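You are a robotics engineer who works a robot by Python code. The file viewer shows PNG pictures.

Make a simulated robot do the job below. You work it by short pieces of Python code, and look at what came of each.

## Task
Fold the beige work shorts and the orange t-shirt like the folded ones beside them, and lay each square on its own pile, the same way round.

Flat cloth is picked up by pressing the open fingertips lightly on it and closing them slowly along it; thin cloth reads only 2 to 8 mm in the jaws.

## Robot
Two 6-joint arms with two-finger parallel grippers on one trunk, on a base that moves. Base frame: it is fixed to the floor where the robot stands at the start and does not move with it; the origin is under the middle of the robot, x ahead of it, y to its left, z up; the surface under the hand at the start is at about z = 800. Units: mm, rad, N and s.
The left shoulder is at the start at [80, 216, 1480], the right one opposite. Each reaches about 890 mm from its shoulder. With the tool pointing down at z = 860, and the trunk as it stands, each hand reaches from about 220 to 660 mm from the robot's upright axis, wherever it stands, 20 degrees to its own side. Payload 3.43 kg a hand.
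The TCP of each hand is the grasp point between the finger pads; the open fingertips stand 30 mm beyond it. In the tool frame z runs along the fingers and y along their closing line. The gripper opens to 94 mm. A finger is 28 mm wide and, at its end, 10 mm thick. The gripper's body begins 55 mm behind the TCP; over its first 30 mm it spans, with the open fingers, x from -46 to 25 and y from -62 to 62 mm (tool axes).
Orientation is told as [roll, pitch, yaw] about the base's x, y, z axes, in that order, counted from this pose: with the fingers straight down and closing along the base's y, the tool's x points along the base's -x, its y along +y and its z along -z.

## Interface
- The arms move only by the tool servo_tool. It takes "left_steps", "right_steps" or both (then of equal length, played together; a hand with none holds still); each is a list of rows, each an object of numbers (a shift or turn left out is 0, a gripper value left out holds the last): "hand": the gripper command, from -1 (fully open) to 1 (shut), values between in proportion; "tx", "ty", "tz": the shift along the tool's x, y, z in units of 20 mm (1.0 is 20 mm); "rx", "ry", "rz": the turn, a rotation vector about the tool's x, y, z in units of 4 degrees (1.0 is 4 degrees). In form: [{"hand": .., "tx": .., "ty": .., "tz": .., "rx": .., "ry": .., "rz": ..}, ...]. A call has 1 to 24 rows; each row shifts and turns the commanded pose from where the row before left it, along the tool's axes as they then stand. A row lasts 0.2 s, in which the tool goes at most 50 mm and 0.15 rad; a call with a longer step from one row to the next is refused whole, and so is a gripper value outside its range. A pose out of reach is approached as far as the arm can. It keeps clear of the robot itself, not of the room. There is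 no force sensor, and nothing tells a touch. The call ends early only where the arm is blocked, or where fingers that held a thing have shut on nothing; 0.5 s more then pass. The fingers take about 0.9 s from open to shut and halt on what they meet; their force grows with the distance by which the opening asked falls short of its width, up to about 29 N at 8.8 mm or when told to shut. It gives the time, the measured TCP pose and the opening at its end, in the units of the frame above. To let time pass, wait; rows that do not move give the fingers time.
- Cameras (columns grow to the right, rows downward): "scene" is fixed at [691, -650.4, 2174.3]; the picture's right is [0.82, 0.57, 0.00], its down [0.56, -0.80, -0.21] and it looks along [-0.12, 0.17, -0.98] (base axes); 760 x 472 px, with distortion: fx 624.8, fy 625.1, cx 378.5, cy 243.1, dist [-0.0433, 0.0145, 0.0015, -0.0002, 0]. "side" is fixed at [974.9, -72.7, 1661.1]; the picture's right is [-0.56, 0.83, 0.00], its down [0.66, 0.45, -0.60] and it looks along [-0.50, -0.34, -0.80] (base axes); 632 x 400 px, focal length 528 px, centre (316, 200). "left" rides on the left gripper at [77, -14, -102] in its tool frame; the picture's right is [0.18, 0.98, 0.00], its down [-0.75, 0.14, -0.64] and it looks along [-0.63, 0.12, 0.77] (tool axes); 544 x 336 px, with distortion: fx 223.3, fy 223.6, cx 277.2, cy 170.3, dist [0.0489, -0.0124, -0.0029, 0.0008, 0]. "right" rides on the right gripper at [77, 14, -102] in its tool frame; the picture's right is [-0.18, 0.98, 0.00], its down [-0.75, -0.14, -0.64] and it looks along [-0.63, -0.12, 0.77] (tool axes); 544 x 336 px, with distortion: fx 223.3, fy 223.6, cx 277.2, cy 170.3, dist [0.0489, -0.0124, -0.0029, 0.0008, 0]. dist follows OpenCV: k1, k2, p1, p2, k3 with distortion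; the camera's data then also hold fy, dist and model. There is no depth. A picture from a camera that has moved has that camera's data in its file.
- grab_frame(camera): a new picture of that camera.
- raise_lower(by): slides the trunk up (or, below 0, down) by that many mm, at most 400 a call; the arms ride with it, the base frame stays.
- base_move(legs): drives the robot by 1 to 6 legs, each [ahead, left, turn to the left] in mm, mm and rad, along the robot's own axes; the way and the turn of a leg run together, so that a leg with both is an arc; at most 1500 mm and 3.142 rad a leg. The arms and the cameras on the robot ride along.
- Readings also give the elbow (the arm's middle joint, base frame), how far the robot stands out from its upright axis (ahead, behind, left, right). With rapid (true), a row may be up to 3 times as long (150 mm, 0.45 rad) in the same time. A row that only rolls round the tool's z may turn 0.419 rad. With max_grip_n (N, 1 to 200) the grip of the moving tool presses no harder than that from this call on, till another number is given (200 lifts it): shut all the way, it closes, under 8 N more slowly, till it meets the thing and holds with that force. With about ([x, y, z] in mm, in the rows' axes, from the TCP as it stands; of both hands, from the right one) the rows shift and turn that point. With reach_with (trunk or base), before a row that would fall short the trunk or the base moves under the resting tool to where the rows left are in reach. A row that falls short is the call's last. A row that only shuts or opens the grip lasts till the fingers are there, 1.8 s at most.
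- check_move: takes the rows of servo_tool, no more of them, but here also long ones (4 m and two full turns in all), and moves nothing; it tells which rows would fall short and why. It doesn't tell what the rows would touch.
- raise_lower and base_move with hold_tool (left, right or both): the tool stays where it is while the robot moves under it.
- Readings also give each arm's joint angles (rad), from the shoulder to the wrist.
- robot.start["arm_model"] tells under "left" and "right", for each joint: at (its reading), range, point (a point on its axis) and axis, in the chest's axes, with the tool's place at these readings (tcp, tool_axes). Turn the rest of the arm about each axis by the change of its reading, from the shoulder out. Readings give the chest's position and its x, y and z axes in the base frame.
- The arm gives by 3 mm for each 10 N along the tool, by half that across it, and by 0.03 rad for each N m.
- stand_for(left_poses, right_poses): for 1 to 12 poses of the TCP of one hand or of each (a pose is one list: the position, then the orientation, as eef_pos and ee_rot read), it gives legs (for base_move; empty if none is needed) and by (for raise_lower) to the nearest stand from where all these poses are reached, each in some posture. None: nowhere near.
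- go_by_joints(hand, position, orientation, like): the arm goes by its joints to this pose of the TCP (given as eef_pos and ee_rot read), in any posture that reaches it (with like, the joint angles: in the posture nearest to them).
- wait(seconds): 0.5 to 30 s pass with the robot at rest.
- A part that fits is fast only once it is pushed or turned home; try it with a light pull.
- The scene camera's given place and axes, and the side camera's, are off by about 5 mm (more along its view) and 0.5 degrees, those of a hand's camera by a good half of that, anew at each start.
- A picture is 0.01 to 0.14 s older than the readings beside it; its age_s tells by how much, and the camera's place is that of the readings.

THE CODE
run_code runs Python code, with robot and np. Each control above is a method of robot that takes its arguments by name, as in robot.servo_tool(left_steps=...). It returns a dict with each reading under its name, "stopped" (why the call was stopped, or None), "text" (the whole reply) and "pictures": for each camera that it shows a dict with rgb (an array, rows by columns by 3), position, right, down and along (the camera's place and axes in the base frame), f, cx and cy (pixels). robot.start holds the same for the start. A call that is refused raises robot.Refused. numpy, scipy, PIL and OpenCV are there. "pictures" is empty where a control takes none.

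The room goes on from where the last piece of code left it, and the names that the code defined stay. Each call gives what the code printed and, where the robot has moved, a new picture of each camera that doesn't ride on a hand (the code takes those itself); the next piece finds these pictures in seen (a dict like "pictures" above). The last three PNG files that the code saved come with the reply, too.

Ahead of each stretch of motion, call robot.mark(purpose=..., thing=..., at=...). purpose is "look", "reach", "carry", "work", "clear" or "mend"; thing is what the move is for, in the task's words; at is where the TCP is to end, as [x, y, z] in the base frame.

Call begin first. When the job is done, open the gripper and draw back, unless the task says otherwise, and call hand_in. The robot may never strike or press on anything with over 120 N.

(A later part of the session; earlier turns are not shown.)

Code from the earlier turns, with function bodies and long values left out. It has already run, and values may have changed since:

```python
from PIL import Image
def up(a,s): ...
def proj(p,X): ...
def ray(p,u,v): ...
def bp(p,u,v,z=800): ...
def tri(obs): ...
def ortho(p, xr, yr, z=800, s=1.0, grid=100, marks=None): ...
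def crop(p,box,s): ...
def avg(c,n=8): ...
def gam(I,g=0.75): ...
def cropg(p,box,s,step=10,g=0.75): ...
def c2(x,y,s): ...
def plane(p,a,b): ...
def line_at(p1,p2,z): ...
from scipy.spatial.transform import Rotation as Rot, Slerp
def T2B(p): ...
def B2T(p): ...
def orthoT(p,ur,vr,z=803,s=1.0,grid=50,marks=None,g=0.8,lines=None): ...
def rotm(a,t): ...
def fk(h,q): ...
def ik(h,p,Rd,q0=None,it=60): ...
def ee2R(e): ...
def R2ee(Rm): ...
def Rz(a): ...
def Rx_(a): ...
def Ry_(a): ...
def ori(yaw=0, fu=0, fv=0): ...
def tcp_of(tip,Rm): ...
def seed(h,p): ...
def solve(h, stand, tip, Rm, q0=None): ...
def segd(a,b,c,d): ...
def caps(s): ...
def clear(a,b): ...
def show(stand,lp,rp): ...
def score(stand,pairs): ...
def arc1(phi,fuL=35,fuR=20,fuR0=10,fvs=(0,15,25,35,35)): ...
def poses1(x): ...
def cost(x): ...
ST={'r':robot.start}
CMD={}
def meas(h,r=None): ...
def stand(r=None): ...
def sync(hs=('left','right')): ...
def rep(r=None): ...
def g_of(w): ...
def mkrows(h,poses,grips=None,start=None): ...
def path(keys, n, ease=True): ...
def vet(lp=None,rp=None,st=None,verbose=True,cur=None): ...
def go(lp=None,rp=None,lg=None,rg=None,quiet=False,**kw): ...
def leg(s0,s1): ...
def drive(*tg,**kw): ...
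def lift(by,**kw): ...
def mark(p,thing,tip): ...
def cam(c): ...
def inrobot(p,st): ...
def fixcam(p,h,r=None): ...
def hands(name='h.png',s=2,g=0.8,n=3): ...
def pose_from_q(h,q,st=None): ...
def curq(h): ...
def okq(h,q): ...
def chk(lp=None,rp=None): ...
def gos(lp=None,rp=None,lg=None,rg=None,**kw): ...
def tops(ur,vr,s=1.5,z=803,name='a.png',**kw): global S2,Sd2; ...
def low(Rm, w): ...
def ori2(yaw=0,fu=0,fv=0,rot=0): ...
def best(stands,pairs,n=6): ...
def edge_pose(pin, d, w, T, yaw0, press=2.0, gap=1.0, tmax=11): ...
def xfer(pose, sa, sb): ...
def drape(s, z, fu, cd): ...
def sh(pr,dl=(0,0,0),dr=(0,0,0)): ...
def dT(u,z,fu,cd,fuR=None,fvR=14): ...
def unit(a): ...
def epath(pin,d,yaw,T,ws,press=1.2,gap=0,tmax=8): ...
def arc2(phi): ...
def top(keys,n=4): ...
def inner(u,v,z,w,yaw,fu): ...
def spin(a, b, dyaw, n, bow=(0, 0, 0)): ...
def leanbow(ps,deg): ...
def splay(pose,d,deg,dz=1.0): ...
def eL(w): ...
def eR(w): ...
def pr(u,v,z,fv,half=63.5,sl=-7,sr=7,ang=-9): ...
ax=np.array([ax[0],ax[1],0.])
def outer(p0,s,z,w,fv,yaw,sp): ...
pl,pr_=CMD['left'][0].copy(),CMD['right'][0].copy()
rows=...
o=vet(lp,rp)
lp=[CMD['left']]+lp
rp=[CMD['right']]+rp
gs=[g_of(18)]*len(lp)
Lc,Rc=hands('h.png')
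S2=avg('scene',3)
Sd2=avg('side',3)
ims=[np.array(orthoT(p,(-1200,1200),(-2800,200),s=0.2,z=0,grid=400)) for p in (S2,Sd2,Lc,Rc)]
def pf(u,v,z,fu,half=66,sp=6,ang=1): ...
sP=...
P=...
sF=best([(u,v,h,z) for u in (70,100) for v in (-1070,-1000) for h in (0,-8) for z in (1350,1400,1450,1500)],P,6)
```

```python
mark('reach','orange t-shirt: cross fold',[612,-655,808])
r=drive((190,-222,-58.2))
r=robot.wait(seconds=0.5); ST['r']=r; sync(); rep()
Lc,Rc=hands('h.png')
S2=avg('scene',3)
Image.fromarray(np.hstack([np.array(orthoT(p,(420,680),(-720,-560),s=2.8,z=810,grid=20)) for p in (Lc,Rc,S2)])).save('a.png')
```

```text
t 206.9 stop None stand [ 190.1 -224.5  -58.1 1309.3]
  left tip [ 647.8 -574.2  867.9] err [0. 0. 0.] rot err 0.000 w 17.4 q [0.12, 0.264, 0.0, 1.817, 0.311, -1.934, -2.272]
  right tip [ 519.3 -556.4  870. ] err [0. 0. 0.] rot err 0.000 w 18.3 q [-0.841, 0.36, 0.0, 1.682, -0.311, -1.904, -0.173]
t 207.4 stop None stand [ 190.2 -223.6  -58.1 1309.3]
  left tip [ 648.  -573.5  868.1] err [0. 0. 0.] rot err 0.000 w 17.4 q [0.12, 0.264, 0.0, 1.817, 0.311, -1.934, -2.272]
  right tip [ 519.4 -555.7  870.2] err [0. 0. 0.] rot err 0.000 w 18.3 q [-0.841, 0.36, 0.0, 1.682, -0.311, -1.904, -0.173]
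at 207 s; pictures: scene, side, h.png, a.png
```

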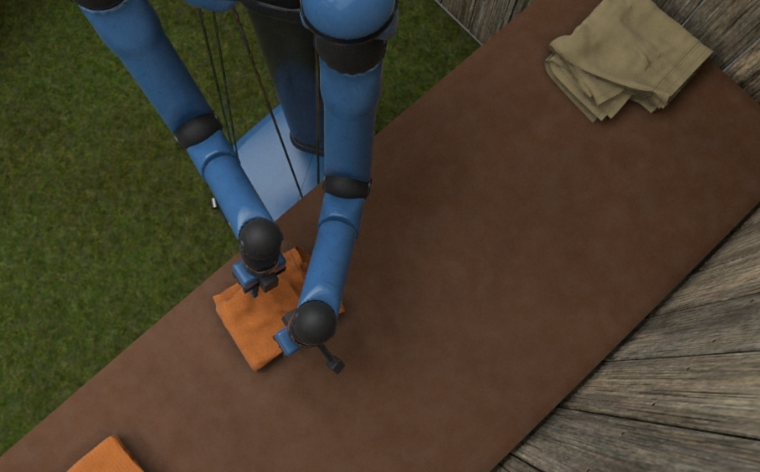

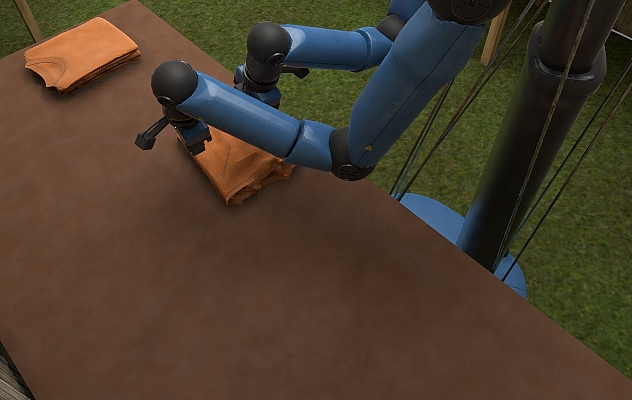

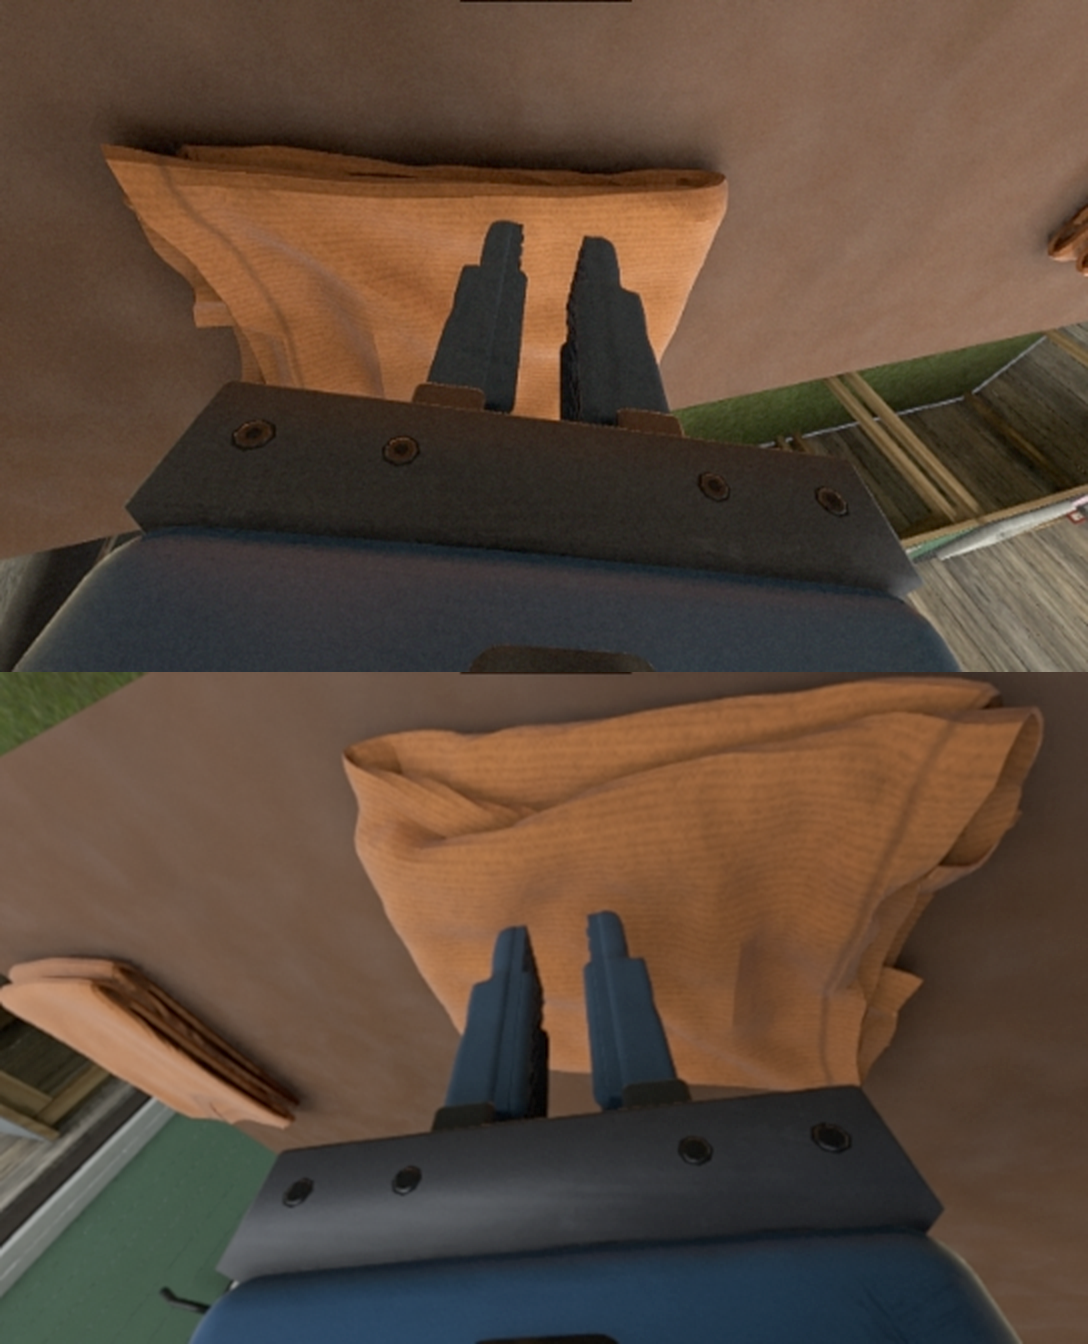

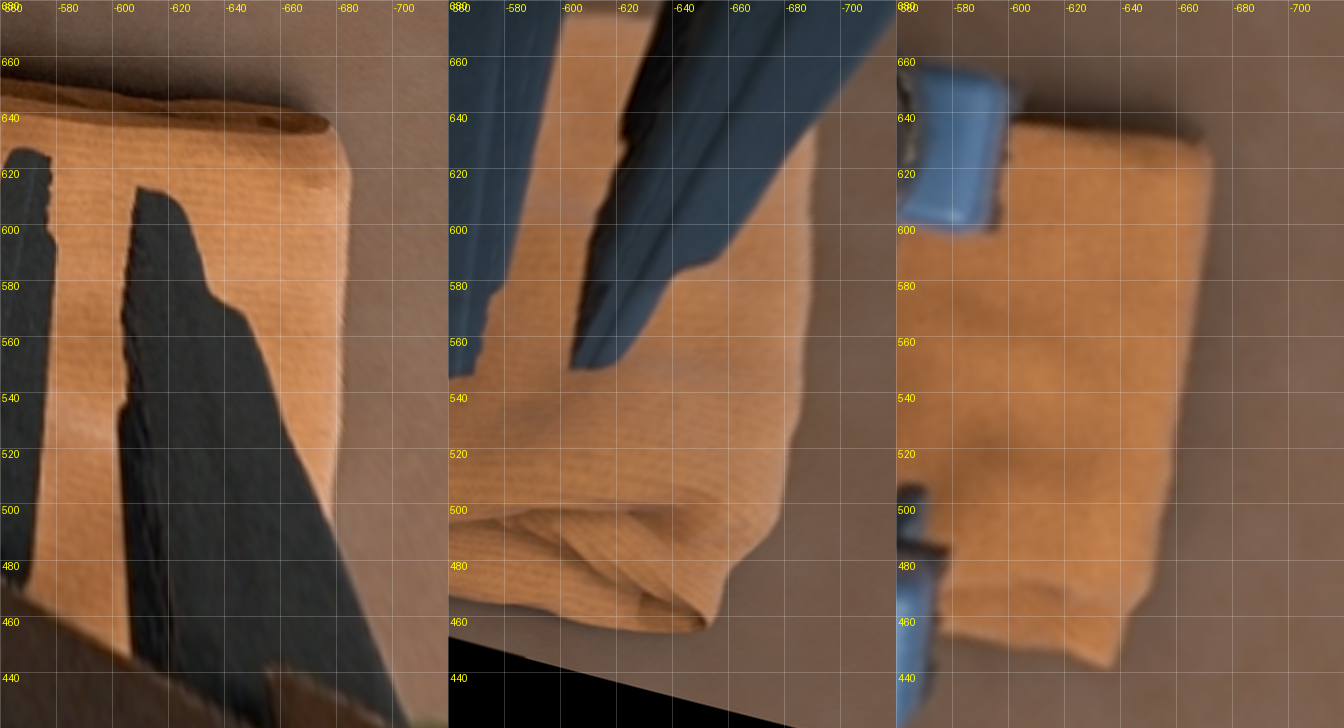

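```python
dF=unit(-97.5)[:2]
pinL=np.array([609,-675.])-36*dF; pinR=np.array([488,-660.])-36*dF
def eL(w,T=11): return splay(edge_pose(pinL,dF,w,T,172.5,press=1.6,gap=0,tmax=19),dF,-6,0.9)
def eR(w,T=14): return splay(edge_pose(pinR,dF,w,T,-7.5,press=1.6,gap=0,tmax=22),dF,6,0.9)
st=stand()
for w in (46,30,14): print(eL(w)[0].round(1),eR(w)[0].round(1),show(st,eL(w),eR(w)))
a,b=eL(46),eR(46); ha=(a[0]+[0,0,34],a[1]); hb=(b[0]+[0,0,34],b[1])
lp=path([CMD['left'],ha],8); rp=path([CMD['right'],hb],8)
o=vet(lp,rp); print(o[:,[1,2,5]].round(2).T)
if chk(lp,rp):
    go(lp,rp,[g_of(46)]*8,[g_of(46)]*8)
    Lc2,Rc2=hands('h.png')
    Image.fromarray(np.hstack([np.array(orthoT(p,(420,680),(-720,-560),s=3.2,z=812,grid=20)) for p in (Lc2,Rc2)])).save('a.png')
```

```text
[ 610.8 -661.6  804.6] [ 489.8 -646.2  806.3] L e0 q[-0.18  0.69  0.93 -0.02 -1.86 -2.09] m0.14 elz1053 | R e0 q[-0.38  0.45  1.34  0.3  -1.82 -0.45] m0.18 elz999 | clr 46
[ 611.8 -653.4  804.9] [ 490.9 -638.1  807. ] L e0 q[-0.19  0.75  0.8  -0.06 -1.88 -2.09] m0.12 elz1069 | R e0 q[-0.35  0.47  1.28  0.4  -1.84 -0.46] m0.16 elz1003 | clr 44
[ 612.8 -645.9  807.3] [ 491.9 -630.7  810. ] L e0 q[-0.19  0.73  0.85 -0.07 -1.92 -2.1 ] m0.09 elz1064 | R e0 q[-0.36  0.46  1.31  0.4  -1.85 -0.44] m0.15 elz1001 | clr 44
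vet e0.0 marL 0.00 marR 0.09 elbL 1.04 elbR 1.42 clr 31 elz 973 maxv -288 steps [17.99  0.08] [18.29  0.09]
[[6.000e-02 4.000e-02 2.000e-02 1.000e-02 0.000e+00 1.000e-02 2.000e-02
  4.000e-02]
 [1.000e-01 1.000e-01 1.000e-01 1.000e-01 9.000e-02 9.000e-02 9.000e-02
  9.000e-02]
 [3.139e+01 3.493e+01 3.874e+01 4.260e+01 4.524e+01 4.749e+01 4.656e+01
  4.568e+01]]
t 209.6 stop None stand [ 190.  -222.9  -58.1 1309.3]
  left tip [ 610.6 -660.8  839.6] err [-0.2  0.8  0.9] rot err 0.004 w 45.6 q [-0.18, 0.689, 0.0, 1.044, -0.016, -1.976, -2.091]
  right tip [ 489.8 -645.8  840.5] err [0.  0.4 0.2] rot err 0.003 w 46.2 q [-0.377, 0.461, 0.0, 1.426, 0.316, -1.916, -0.415]
at 210 s; pictures: scene, side, h.png, a.png
```

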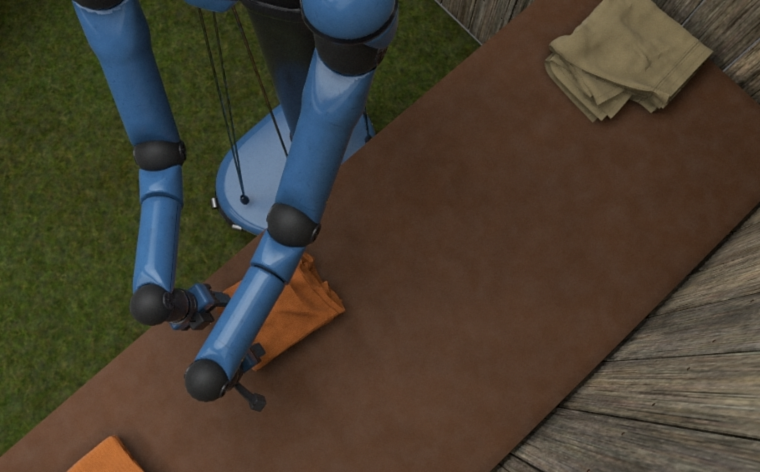

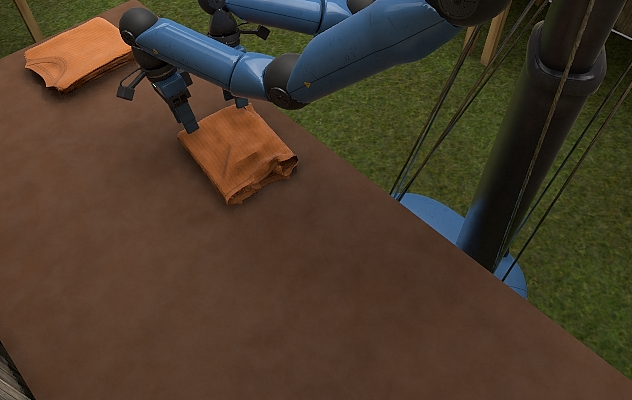

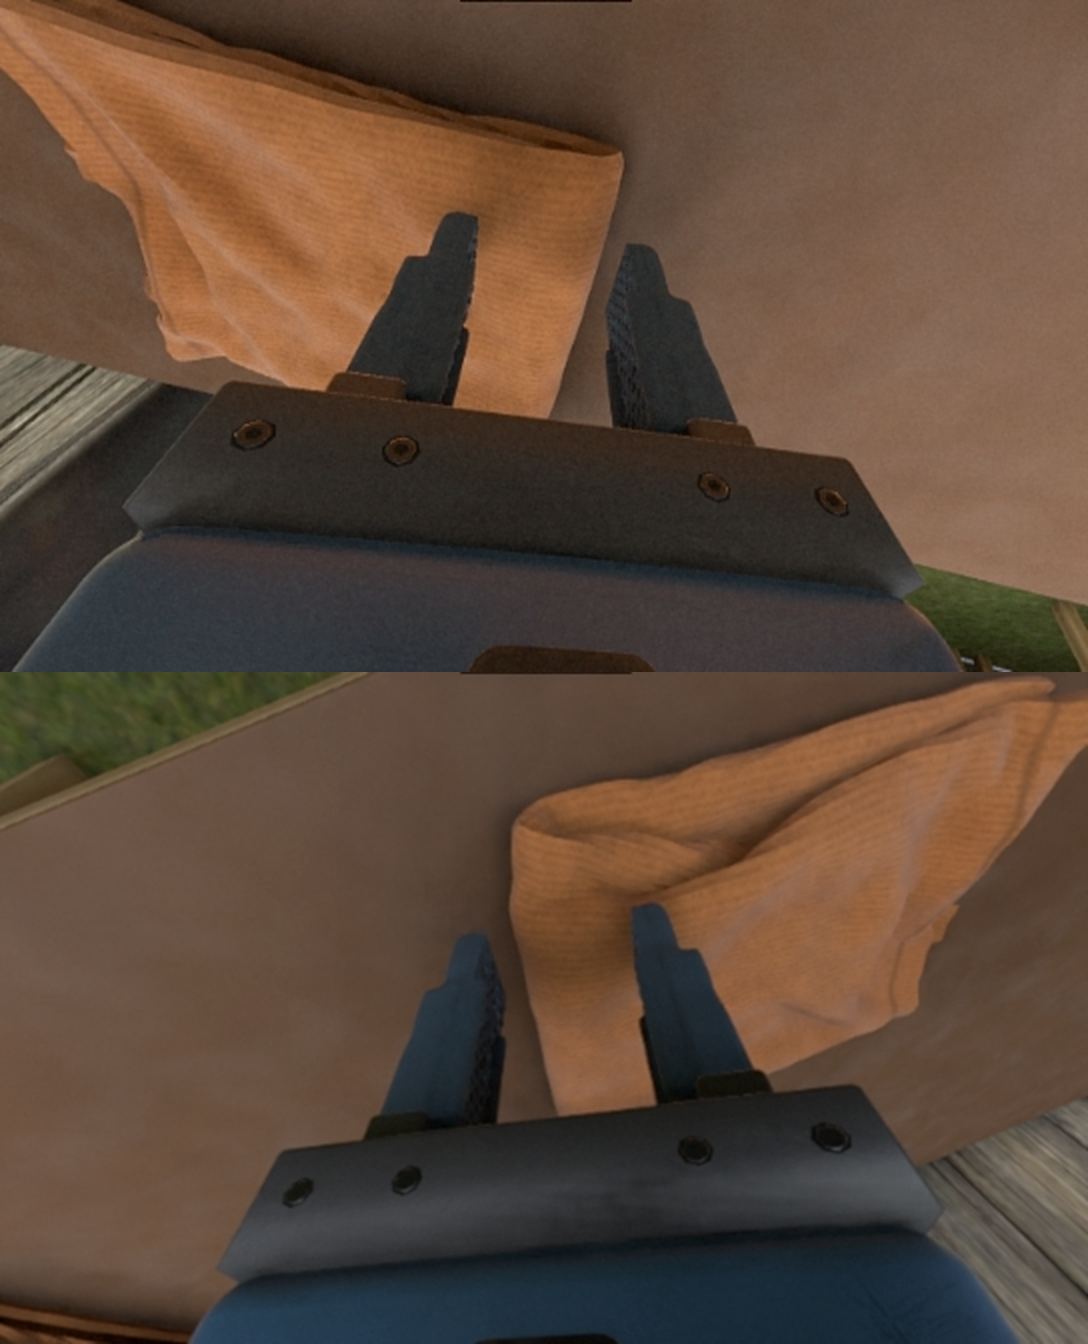

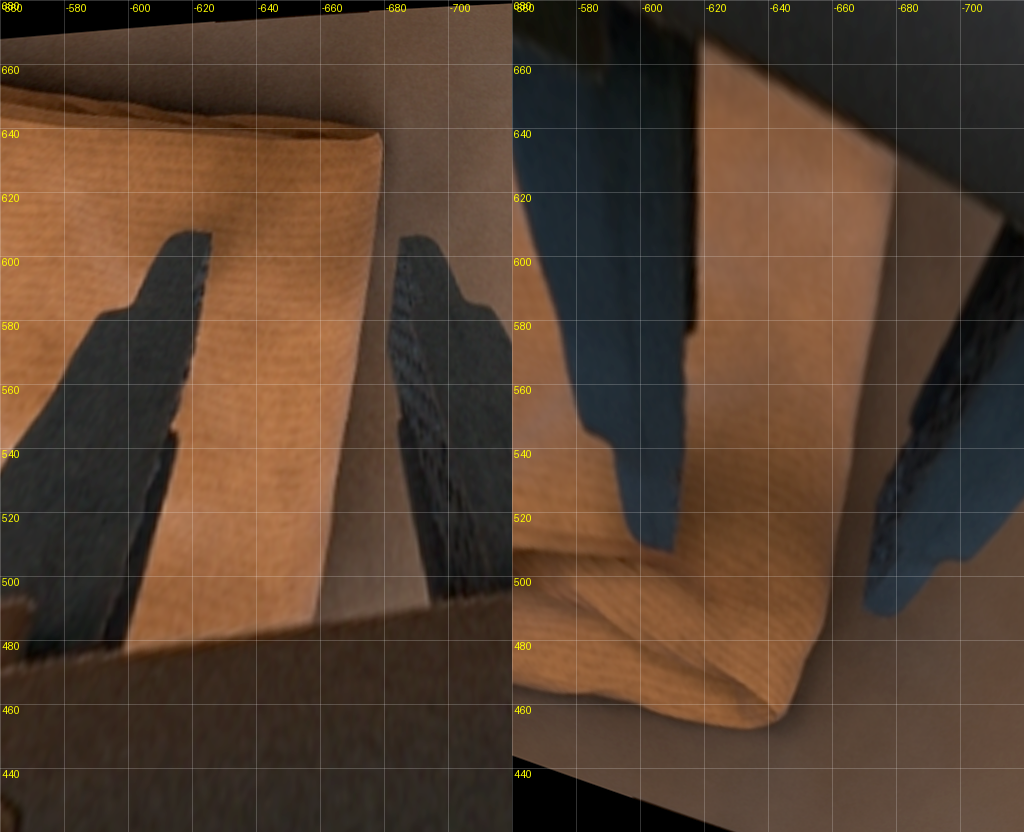

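```python
pinL=np.array([611,-677.])-37*dF; pinR=np.array([489,-658.])-37*dF
a,b=eL(46,11.5),eR(46,15)
lp=path([CMD['left'],a],5); rp=path([CMD['right'],b],5)
gos(lp,rp)
Lc,Rc=hands('h.png')
```

```text
vet e0.2 marL 0.05 marR 0.10 elbL 0.90 elbR 1.33 clr 46 elz 1000 maxv -418 steps [8.56 0.  ] [8.53 0.01]
t 211.1 stop None stand [ 188.7 -221.6  -58.1 1309.6]
  left tip [ 612.1 -662.   808.1] err [-0.8  0.6  3.2] rot err 0.006 w 45.3 q [-0.18, 0.703, 0.0, 0.915, -0.021, -1.864, -2.096]
  right tip [ 491.4 -643.2  811.5] err [ 0.5 -0.1  4.7] rot err 0.012 w 45.9 q [-0.377, 0.452, 0.0, 1.344, 0.319, -1.833, -0.449]
at 211 s; pictures: scene, side, h.png
```

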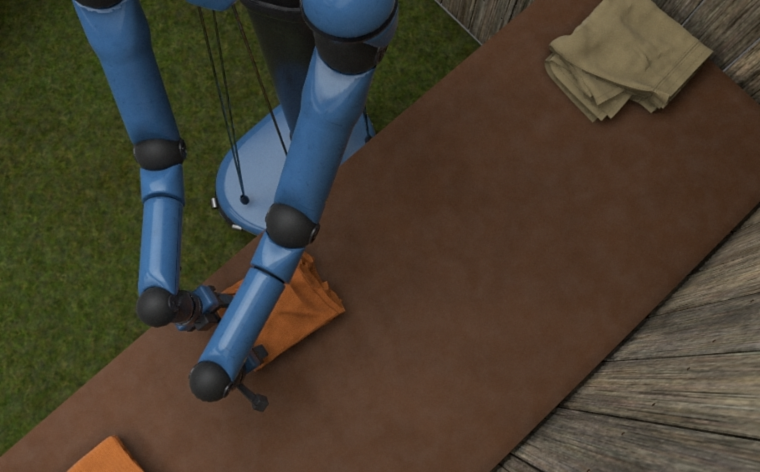

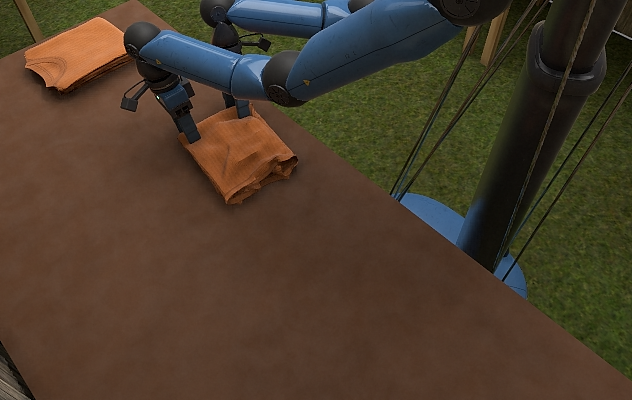

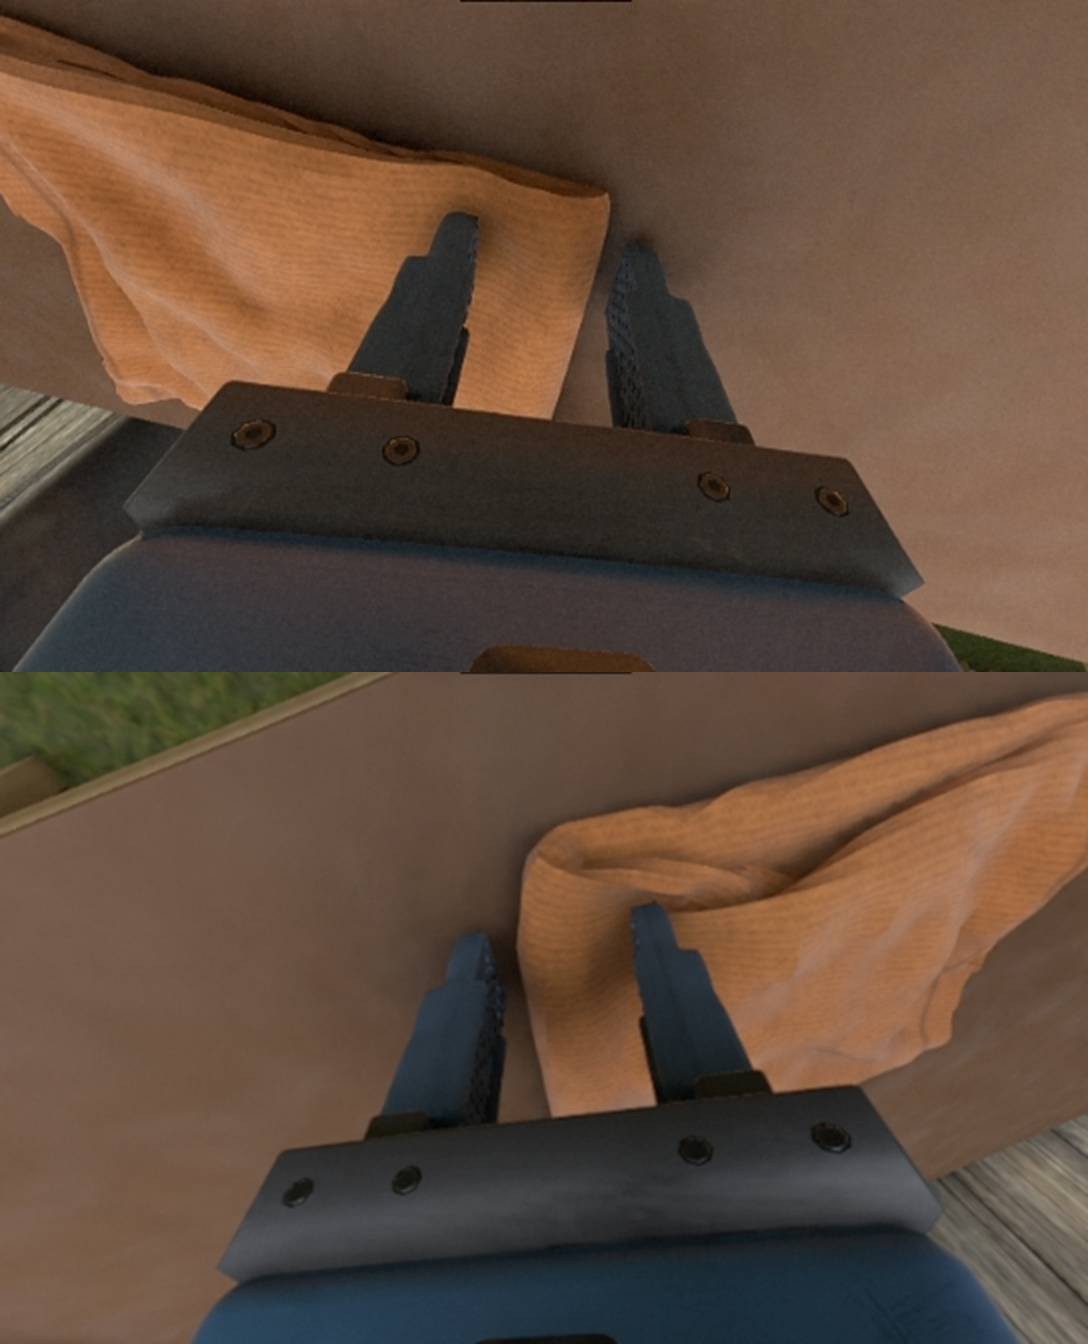

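```python
def eL(w): return splay(edge_pose(pinL,dF,w,12.5,172.5,press=2.0,gap=0.5,tmax=20),dF,-6,0.9)
def eR(w): return splay(edge_pose(pinR,dF,w,17.5,-7.5,press=2.4,gap=1.0,tmax=26),dF,6,0.9)
ws=[45,41,36,30,24,19,15,13,13,13]; gw=[41,36,30,24,18,12,6,0,0,0]
lp=[eL(w) for w in ws]; rp=[eR(max(w,16)) for w in ws]
gs=[g_of(w) for w in gw]
gos(lp,rp,gs,gs)
Lc,Rc=hands('h.png')
```

```text
vet e0.2 marL 0.11 marR 0.15 elbL 0.70 elbR 1.22 clr 45 elz 1004 maxv -425 steps [3.   0.05] [3.   0.05]
t 213.5 stop None stand [ 189.5 -222.9  -58.1 1309.3]
  left tip [ 613.9 -646.4  810.5] err [-1.1 -0.1  2. ] rot err 0.006 w 7.2 q [-0.19, 0.756, 0.0, 0.801, -0.08, -1.918, -2.1]
  right tip [ 493.1 -627.8  813. ] err [0.2 0.7 1.2] rot err 0.006 w 8.1 q [-0.346, 0.482, 0.0, 1.26, 0.463, -1.866, -0.456]
at 214 s; pictures: scene, side, h.png
```

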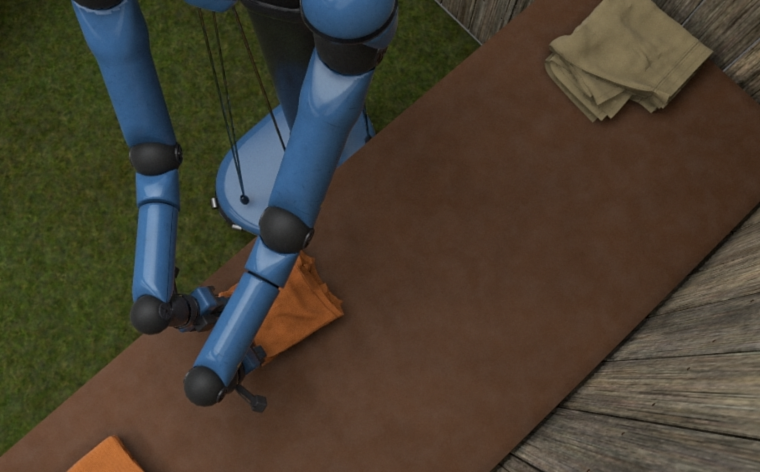

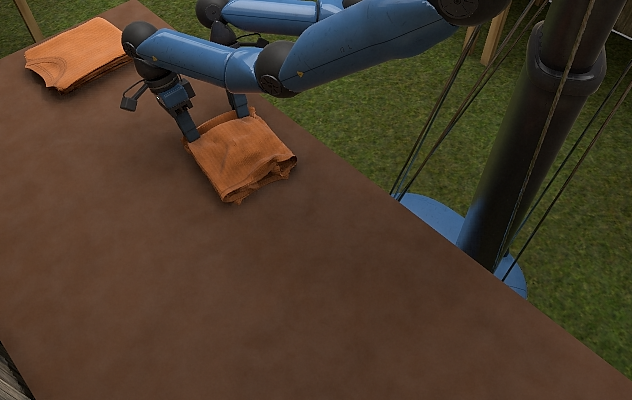

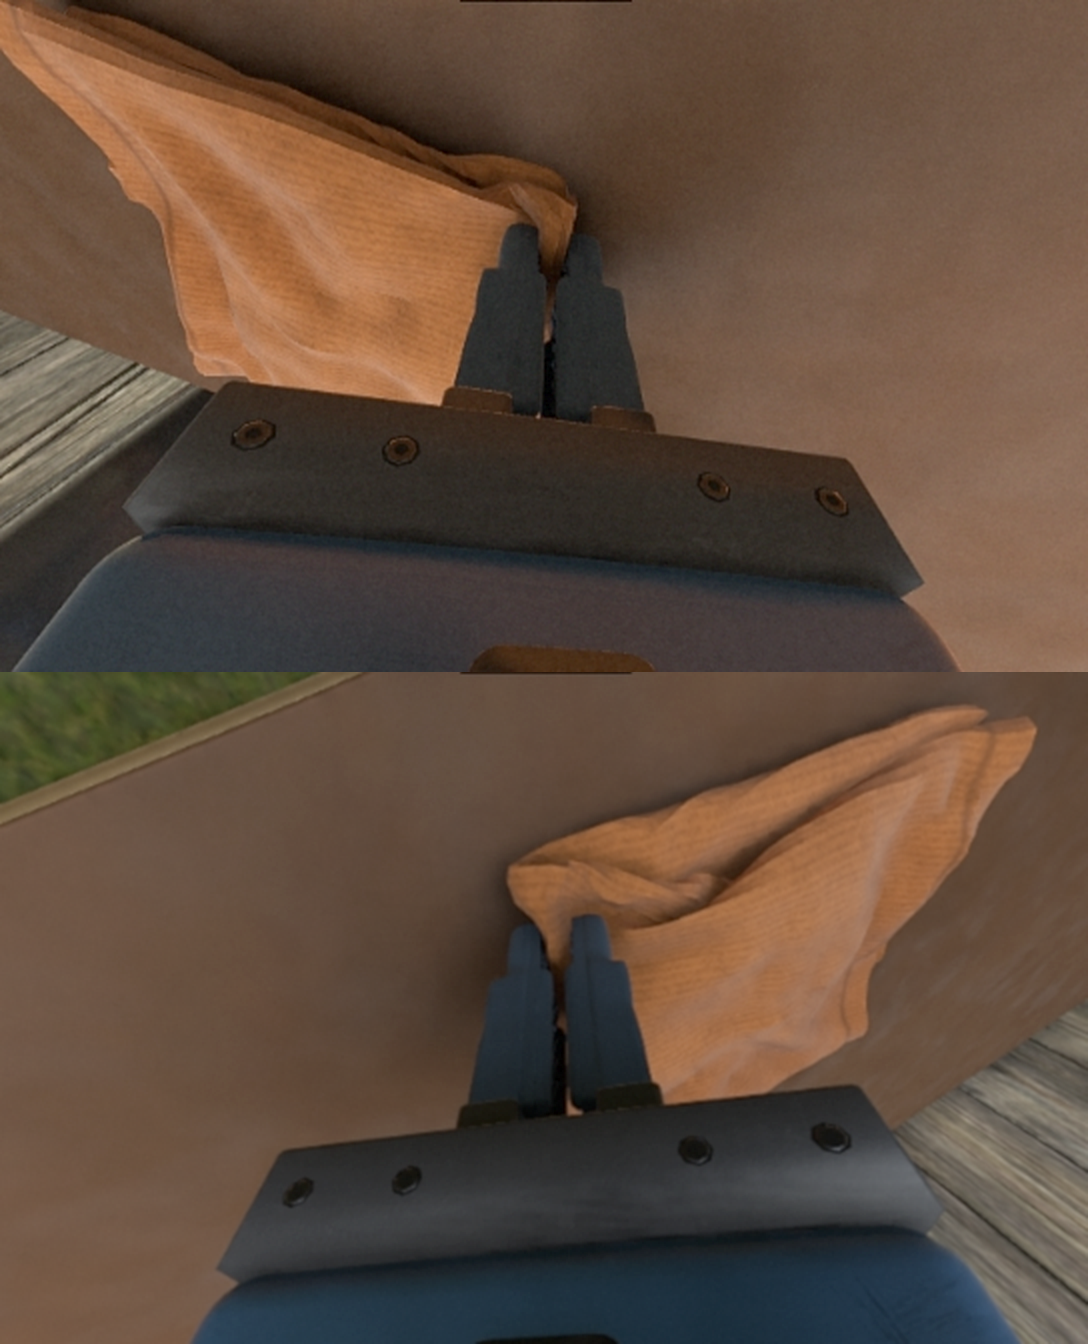

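```python
mark('carry','orange t-shirt onto its pile',[557,-1005,848])
cl,cr=CMD['left'],CMD['right']
r=lift(185)
print(np.linalg.norm(CMD['left'][0]-CMD['right'][0]))
Lc,Rc=hands('h.png')
```

```text
t 216.4 stop None stand [ 190.3 -223.6  -58.1 1494.2]
  left tip [ 614.8 -646.2  993. ] err [0. 0. 0.] rot err 0.000 w 6.9 q [-0.19, 0.75, 0.0, 0.806, -0.08, -1.913, -2.101]
  right tip [ 493.2 -628.1  996. ] err [0. 0. 0.] rot err 0.000 w 7.8 q [-0.346, 0.482, 0.0, 1.257, 0.459, -1.864, -0.456]
123.01931919958673
at 217 s; pictures: scene, side, h.png
```

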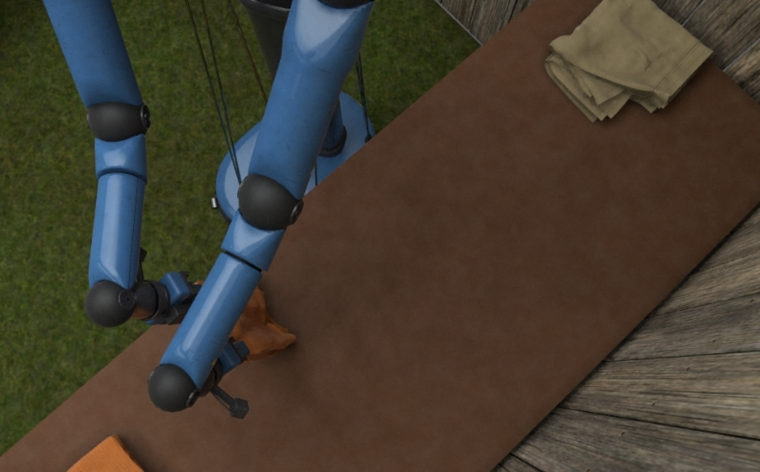

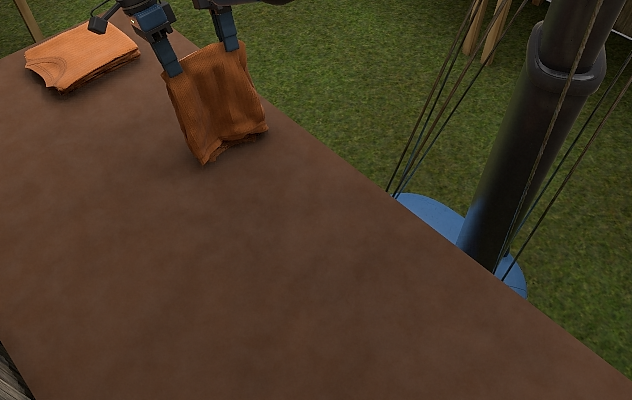

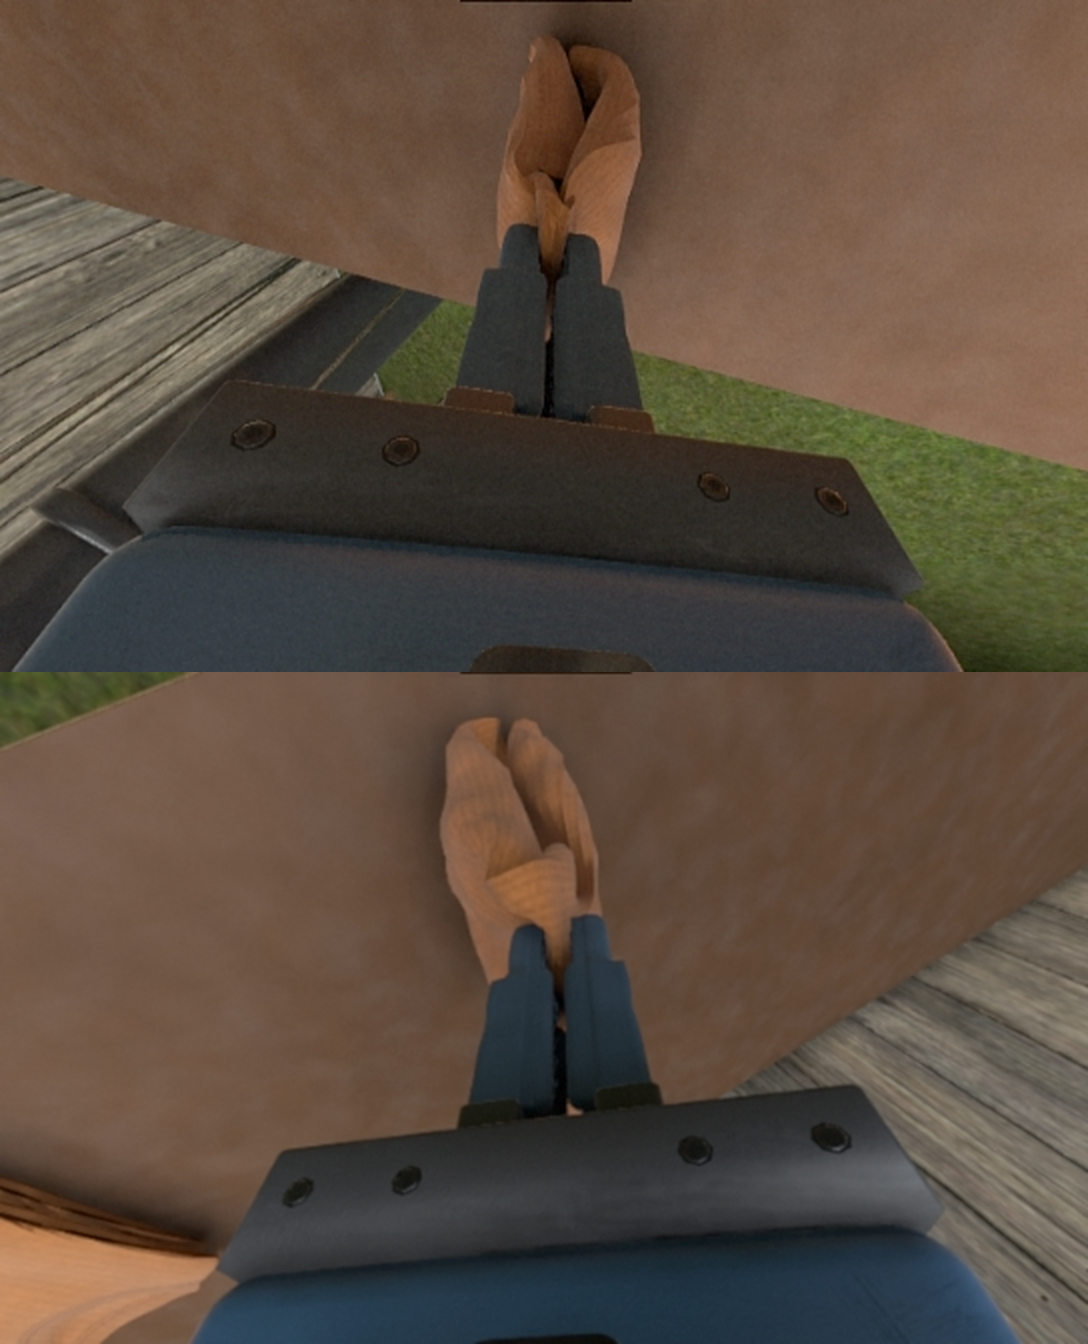

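```python
def pf(u,v,z,fu,half=62.5,sp=6,ang=1):
    c=np.array([u,v,z],float); n=Rz(ang)@np.array([0,1.,0])
    return ((c+half*n,Rz(ang)@ori(270,fu,-sp)),(c-half*n,Rz(ang)@ori(90,fu,sp)))
st=stand(); sF=(80,-1071,0,st[3])
P=pf(815,-1071,1090,18); tl,tr=xfer(P[0],sF,st),xfer(P[1],sF,st); print(tl[0],tr[0],show(st,tl,tr))
c0=(CMD['left'][0]+CMD['right'][0])/2; c1=(tl[0]+tr[0])/2
n=18; s=np.linspace(0,1,n+1)[1:]; s=0.45*s+0.55*(3*s**2-2*s**3)
SL=Slerp([0,1],Rot.from_matrix([CMD['left'][1],tl[1]])); SR=Slerp([0,1],Rot.from_matrix([CMD['right'][1],tr[1]]))
d0=CMD['left'][0]-c0; d1=tl[0]-c1; a0=np.arctan2(d0[1],d0[0]); a1=np.arctan2(d1[1],d1[0])
lp=[];rp=[]
for t in s:
    c=c0+(c1-c0)*np.array([t**1.3,t**1.3,1-(1-t)**2.2]); a=a0+(a1-a0)*t; h=61.5+t*1.0
    d=np.array([h*np.cos(a),h*np.sin(a),d0[2]*(1-t)]); tt=1-(1-t)**1.6
    Ra=lambda S_:S_(t).as_matrix()
    lp.append((c+d,Ra(SL))); rp.append((c-d,Ra(SR)))
o=vet(lp,rp); print(o[:,[1,2,5]].round(2).T); print(chk(lp,rp))
```

```text
[ 631.25626614 -813.53560287 1090.        ] [ 526.31794519 -881.45429541 1090.        ] L e0 q[-0.22  0.78  1.07  0.02 -1.52 -1.31] m0.49 elz1261 | R e0 q[-0.22  0.78  1.05  0.04 -1.51 -1.35] m0.50 elz1264 | clr 48
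vet e0.2 marL 0.03 marR 0.08 elbL 0.86 elbR 1.06 clr 45 elz 1191 maxv -418 steps [12.97  0.07] [18.82  0.07]
[[7.000e-02 6.000e-02 4.000e-02 3.000e-02 3.000e-02 4.000e-02 5.000e-02
  8.000e-02 1.100e-01 1.400e-01 1.800e-01 2.300e-01 2.800e-01 3.300e-01
  3.800e-01 4.200e-01 4.600e-01 4.900e-01]
 [1.300e-01 1.200e-01 1.000e-01 9.000e-02 8.000e-02 8.000e-02 8.000e-02
  1.000e-01 1.200e-01 1.500e-01 1.900e-01 2.300e-01 2.800e-01 3.300e-01
  3.700e-01 4.200e-01 4.600e-01 5.000e-01]
 [4.546e+01 4.607e+01 4.672e+01 4.734e+01 4.808e+01 4.883e+01 4.955e+01
  5.022e+01 5.082e+01 5.132e+01 5.114e+01 5.067e+01 5.014e+01 4.959e+01
  4.904e+01 4.853e+01 4.810e+01 4.778e+01]]
True
at 217 s; pictures: scene, side
```

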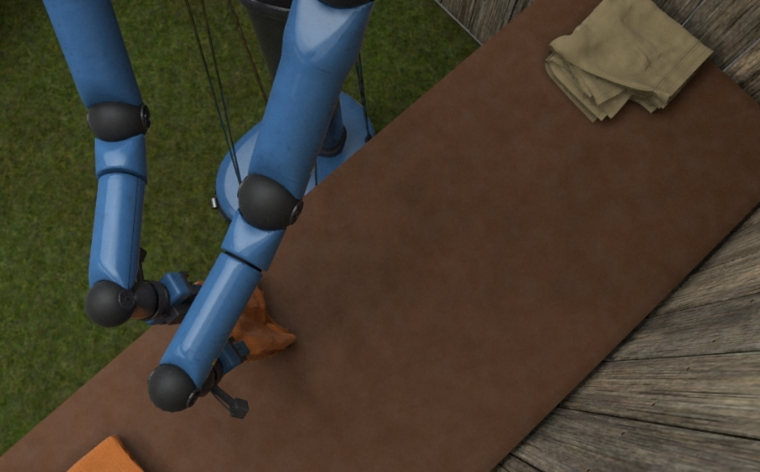

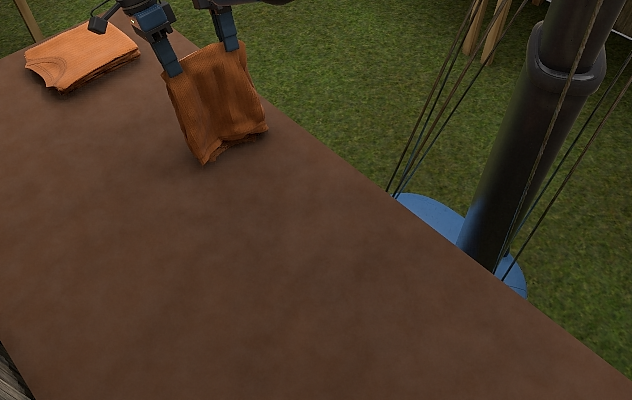

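```python
r=go(lp,rp)
if not r['stopped']:
    r=drive(sF[:3])
    r=robot.wait(seconds=0.5); ST['r']=r; sync(); rep()
Lc,Rc=hands('h.png')
Sd2=avg('side',3)
crop(Sd2,(0,0,260,160),4.5).save('b.png')
```

```text
t 221.3 stop None stand [ 190.2 -223.6  -58.1 1494.2]
  left tip [ 630.5 -813.  1091.3] err [-0.8  0.5  1.3] rot err 0.004 w 6.6 q [-0.223, 0.771, 0.0, 1.084, 0.021, -1.524, -1.314]
  right tip [ 526.1 -880.9 1091.1] err [-0.2  0.6  1.1] rot err 0.008 w 7.5 q [-0.218, 0.784, 0.0, 1.061, 0.035, -1.517, -1.344]
t 226.1 stop None stand [ 7.7700e+01 -1.0854e+03  5.0000e-01  1.4942e+03]
  left tip [  810.2 -1016.4  1090.4] err [0. 0. 0.] rot err 0.000 w 6.3 q [-0.223, 0.771, 0.0, 1.08, 0.021, -1.52, -1.316]
  right tip [  813.3 -1141.   1090.8] err [0. 0. 0.] rot err 0.000 w 7.5 q [-0.216, 0.784, 0.0, 1.061, 0.037, -1.518, -1.351]
t 226.6 stop None stand [ 7.6600e+01 -1.0836e+03  5.0000e-01  1.4942e+03]
  left tip [  809.4 -1015.2  1090.7] err [0. 0. 0.] rot err 0.000 w 6.3 q [-0.223, 0.771, 0.0, 1.08, 0.021, -1.52, -1.316]
  right tip [  812.3 -1139.9  1091.3] err [0. 0. 0.] rot err 0.000 w 7.5 q [-0.216, 0.784, 0.0, 1.061, 0.035, -1.518, -1.351]
at 227 s; pictures: scene, side, h.png, b.png
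```

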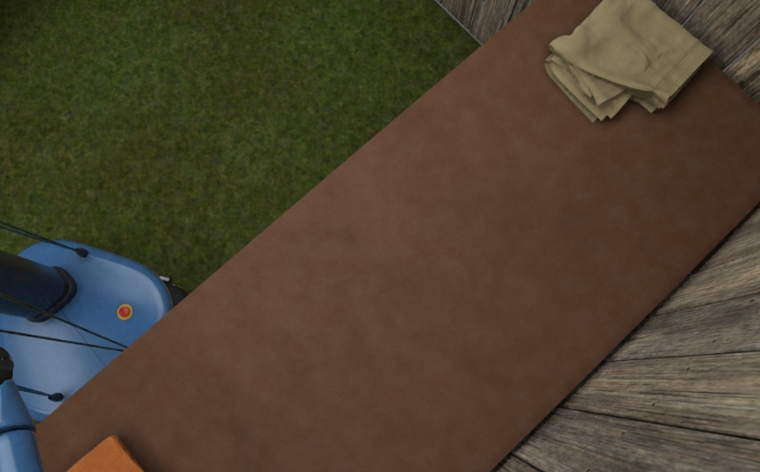

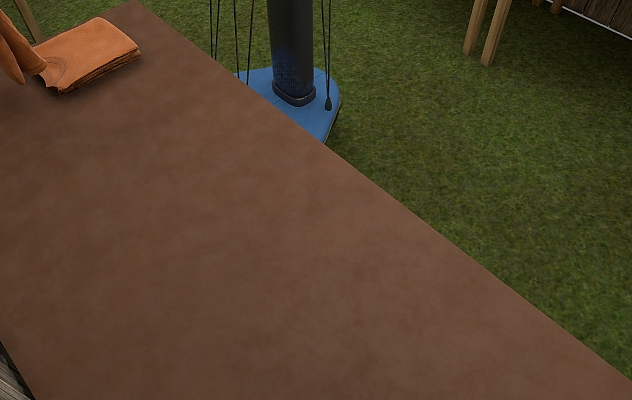

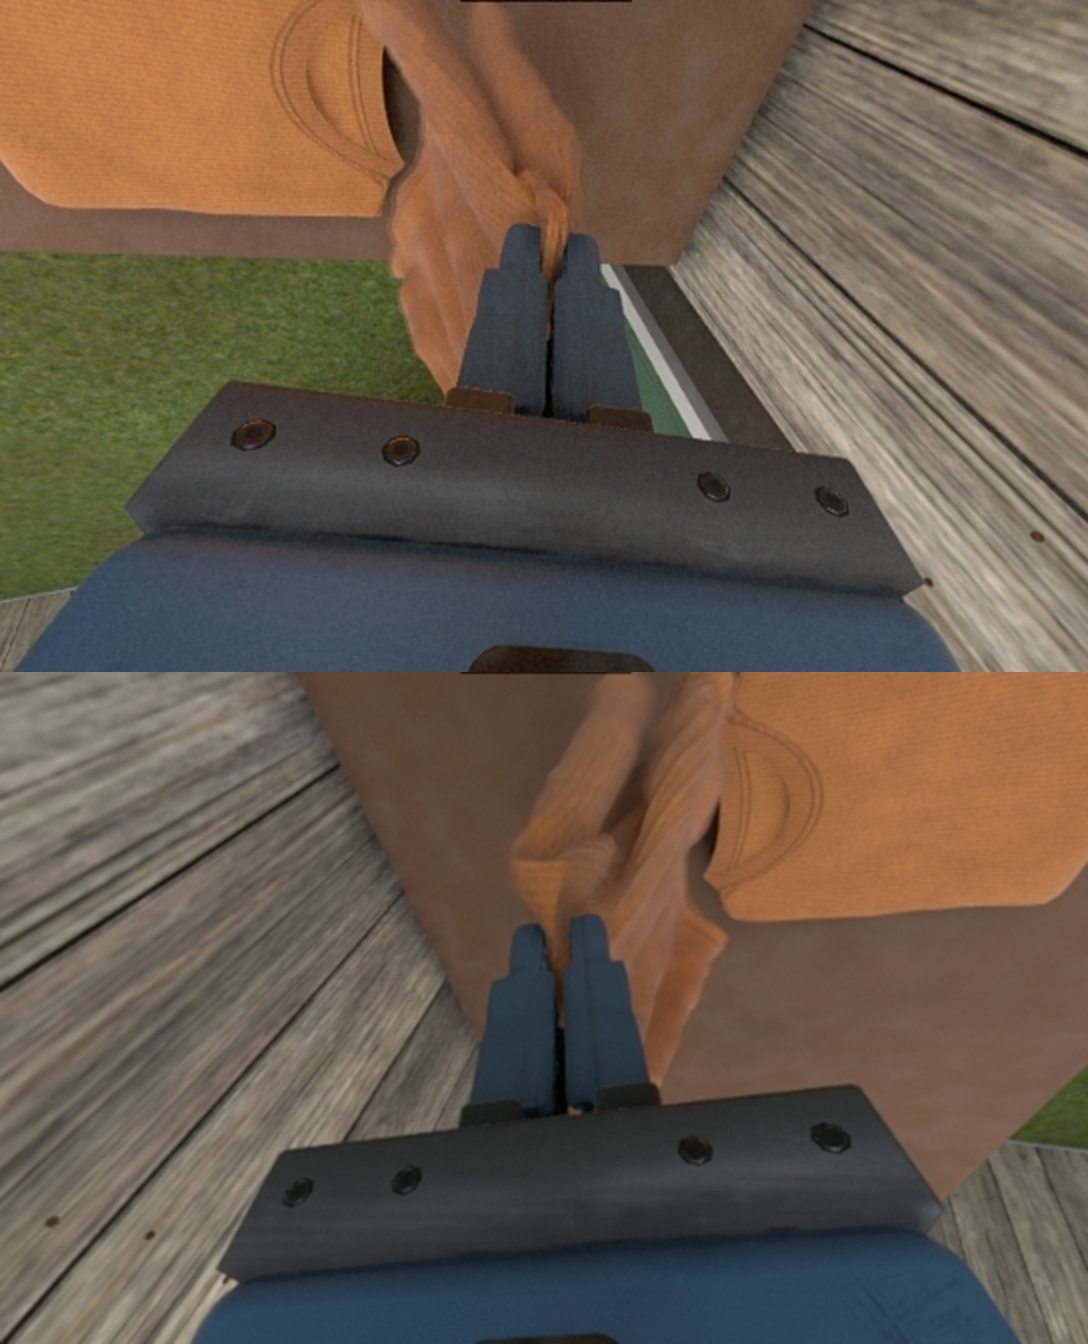

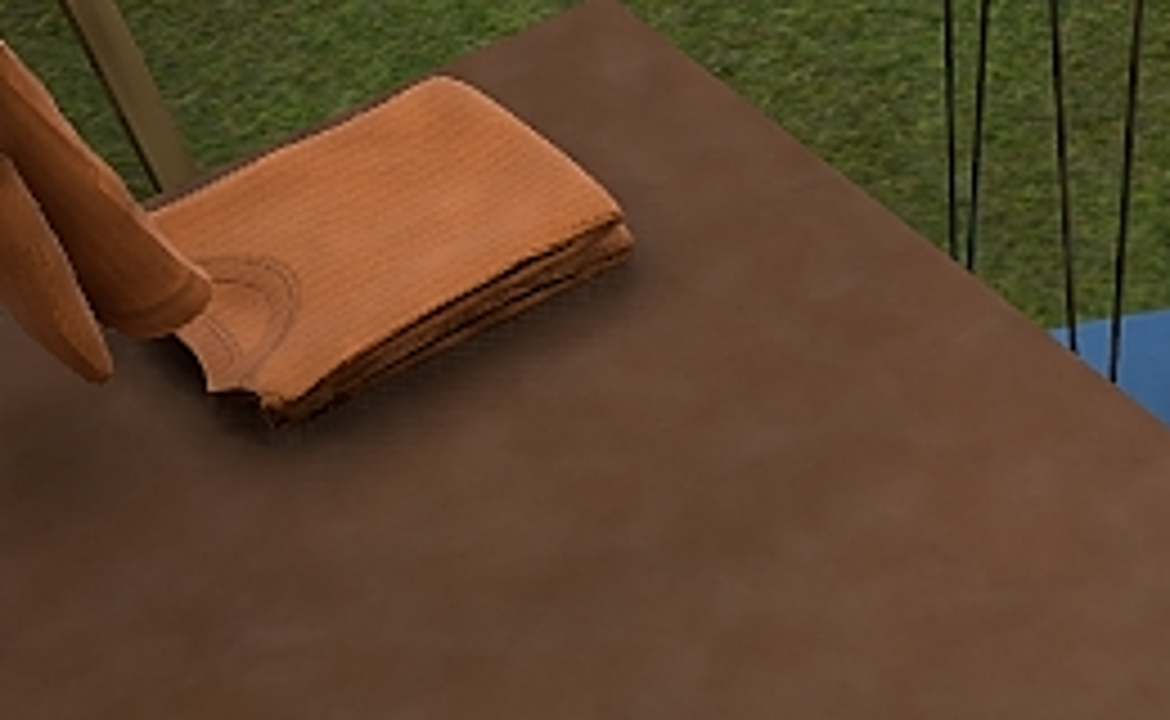

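```python
Lc,Rc=hands('h.png',n=2)
Sd2=avg('side',2)
cropg(Sd2,(0,0,160,120),7).save('b.png')
Image.fromarray(np.hstack([np.array(orthoT(p,(500,880),(-1220,-940),s=2.0,z=831,grid=20)) for p in (Lc,Rc)])).save('a.png')
```

```text
at 227 s; pictures: h.png, b.png, a.png
```

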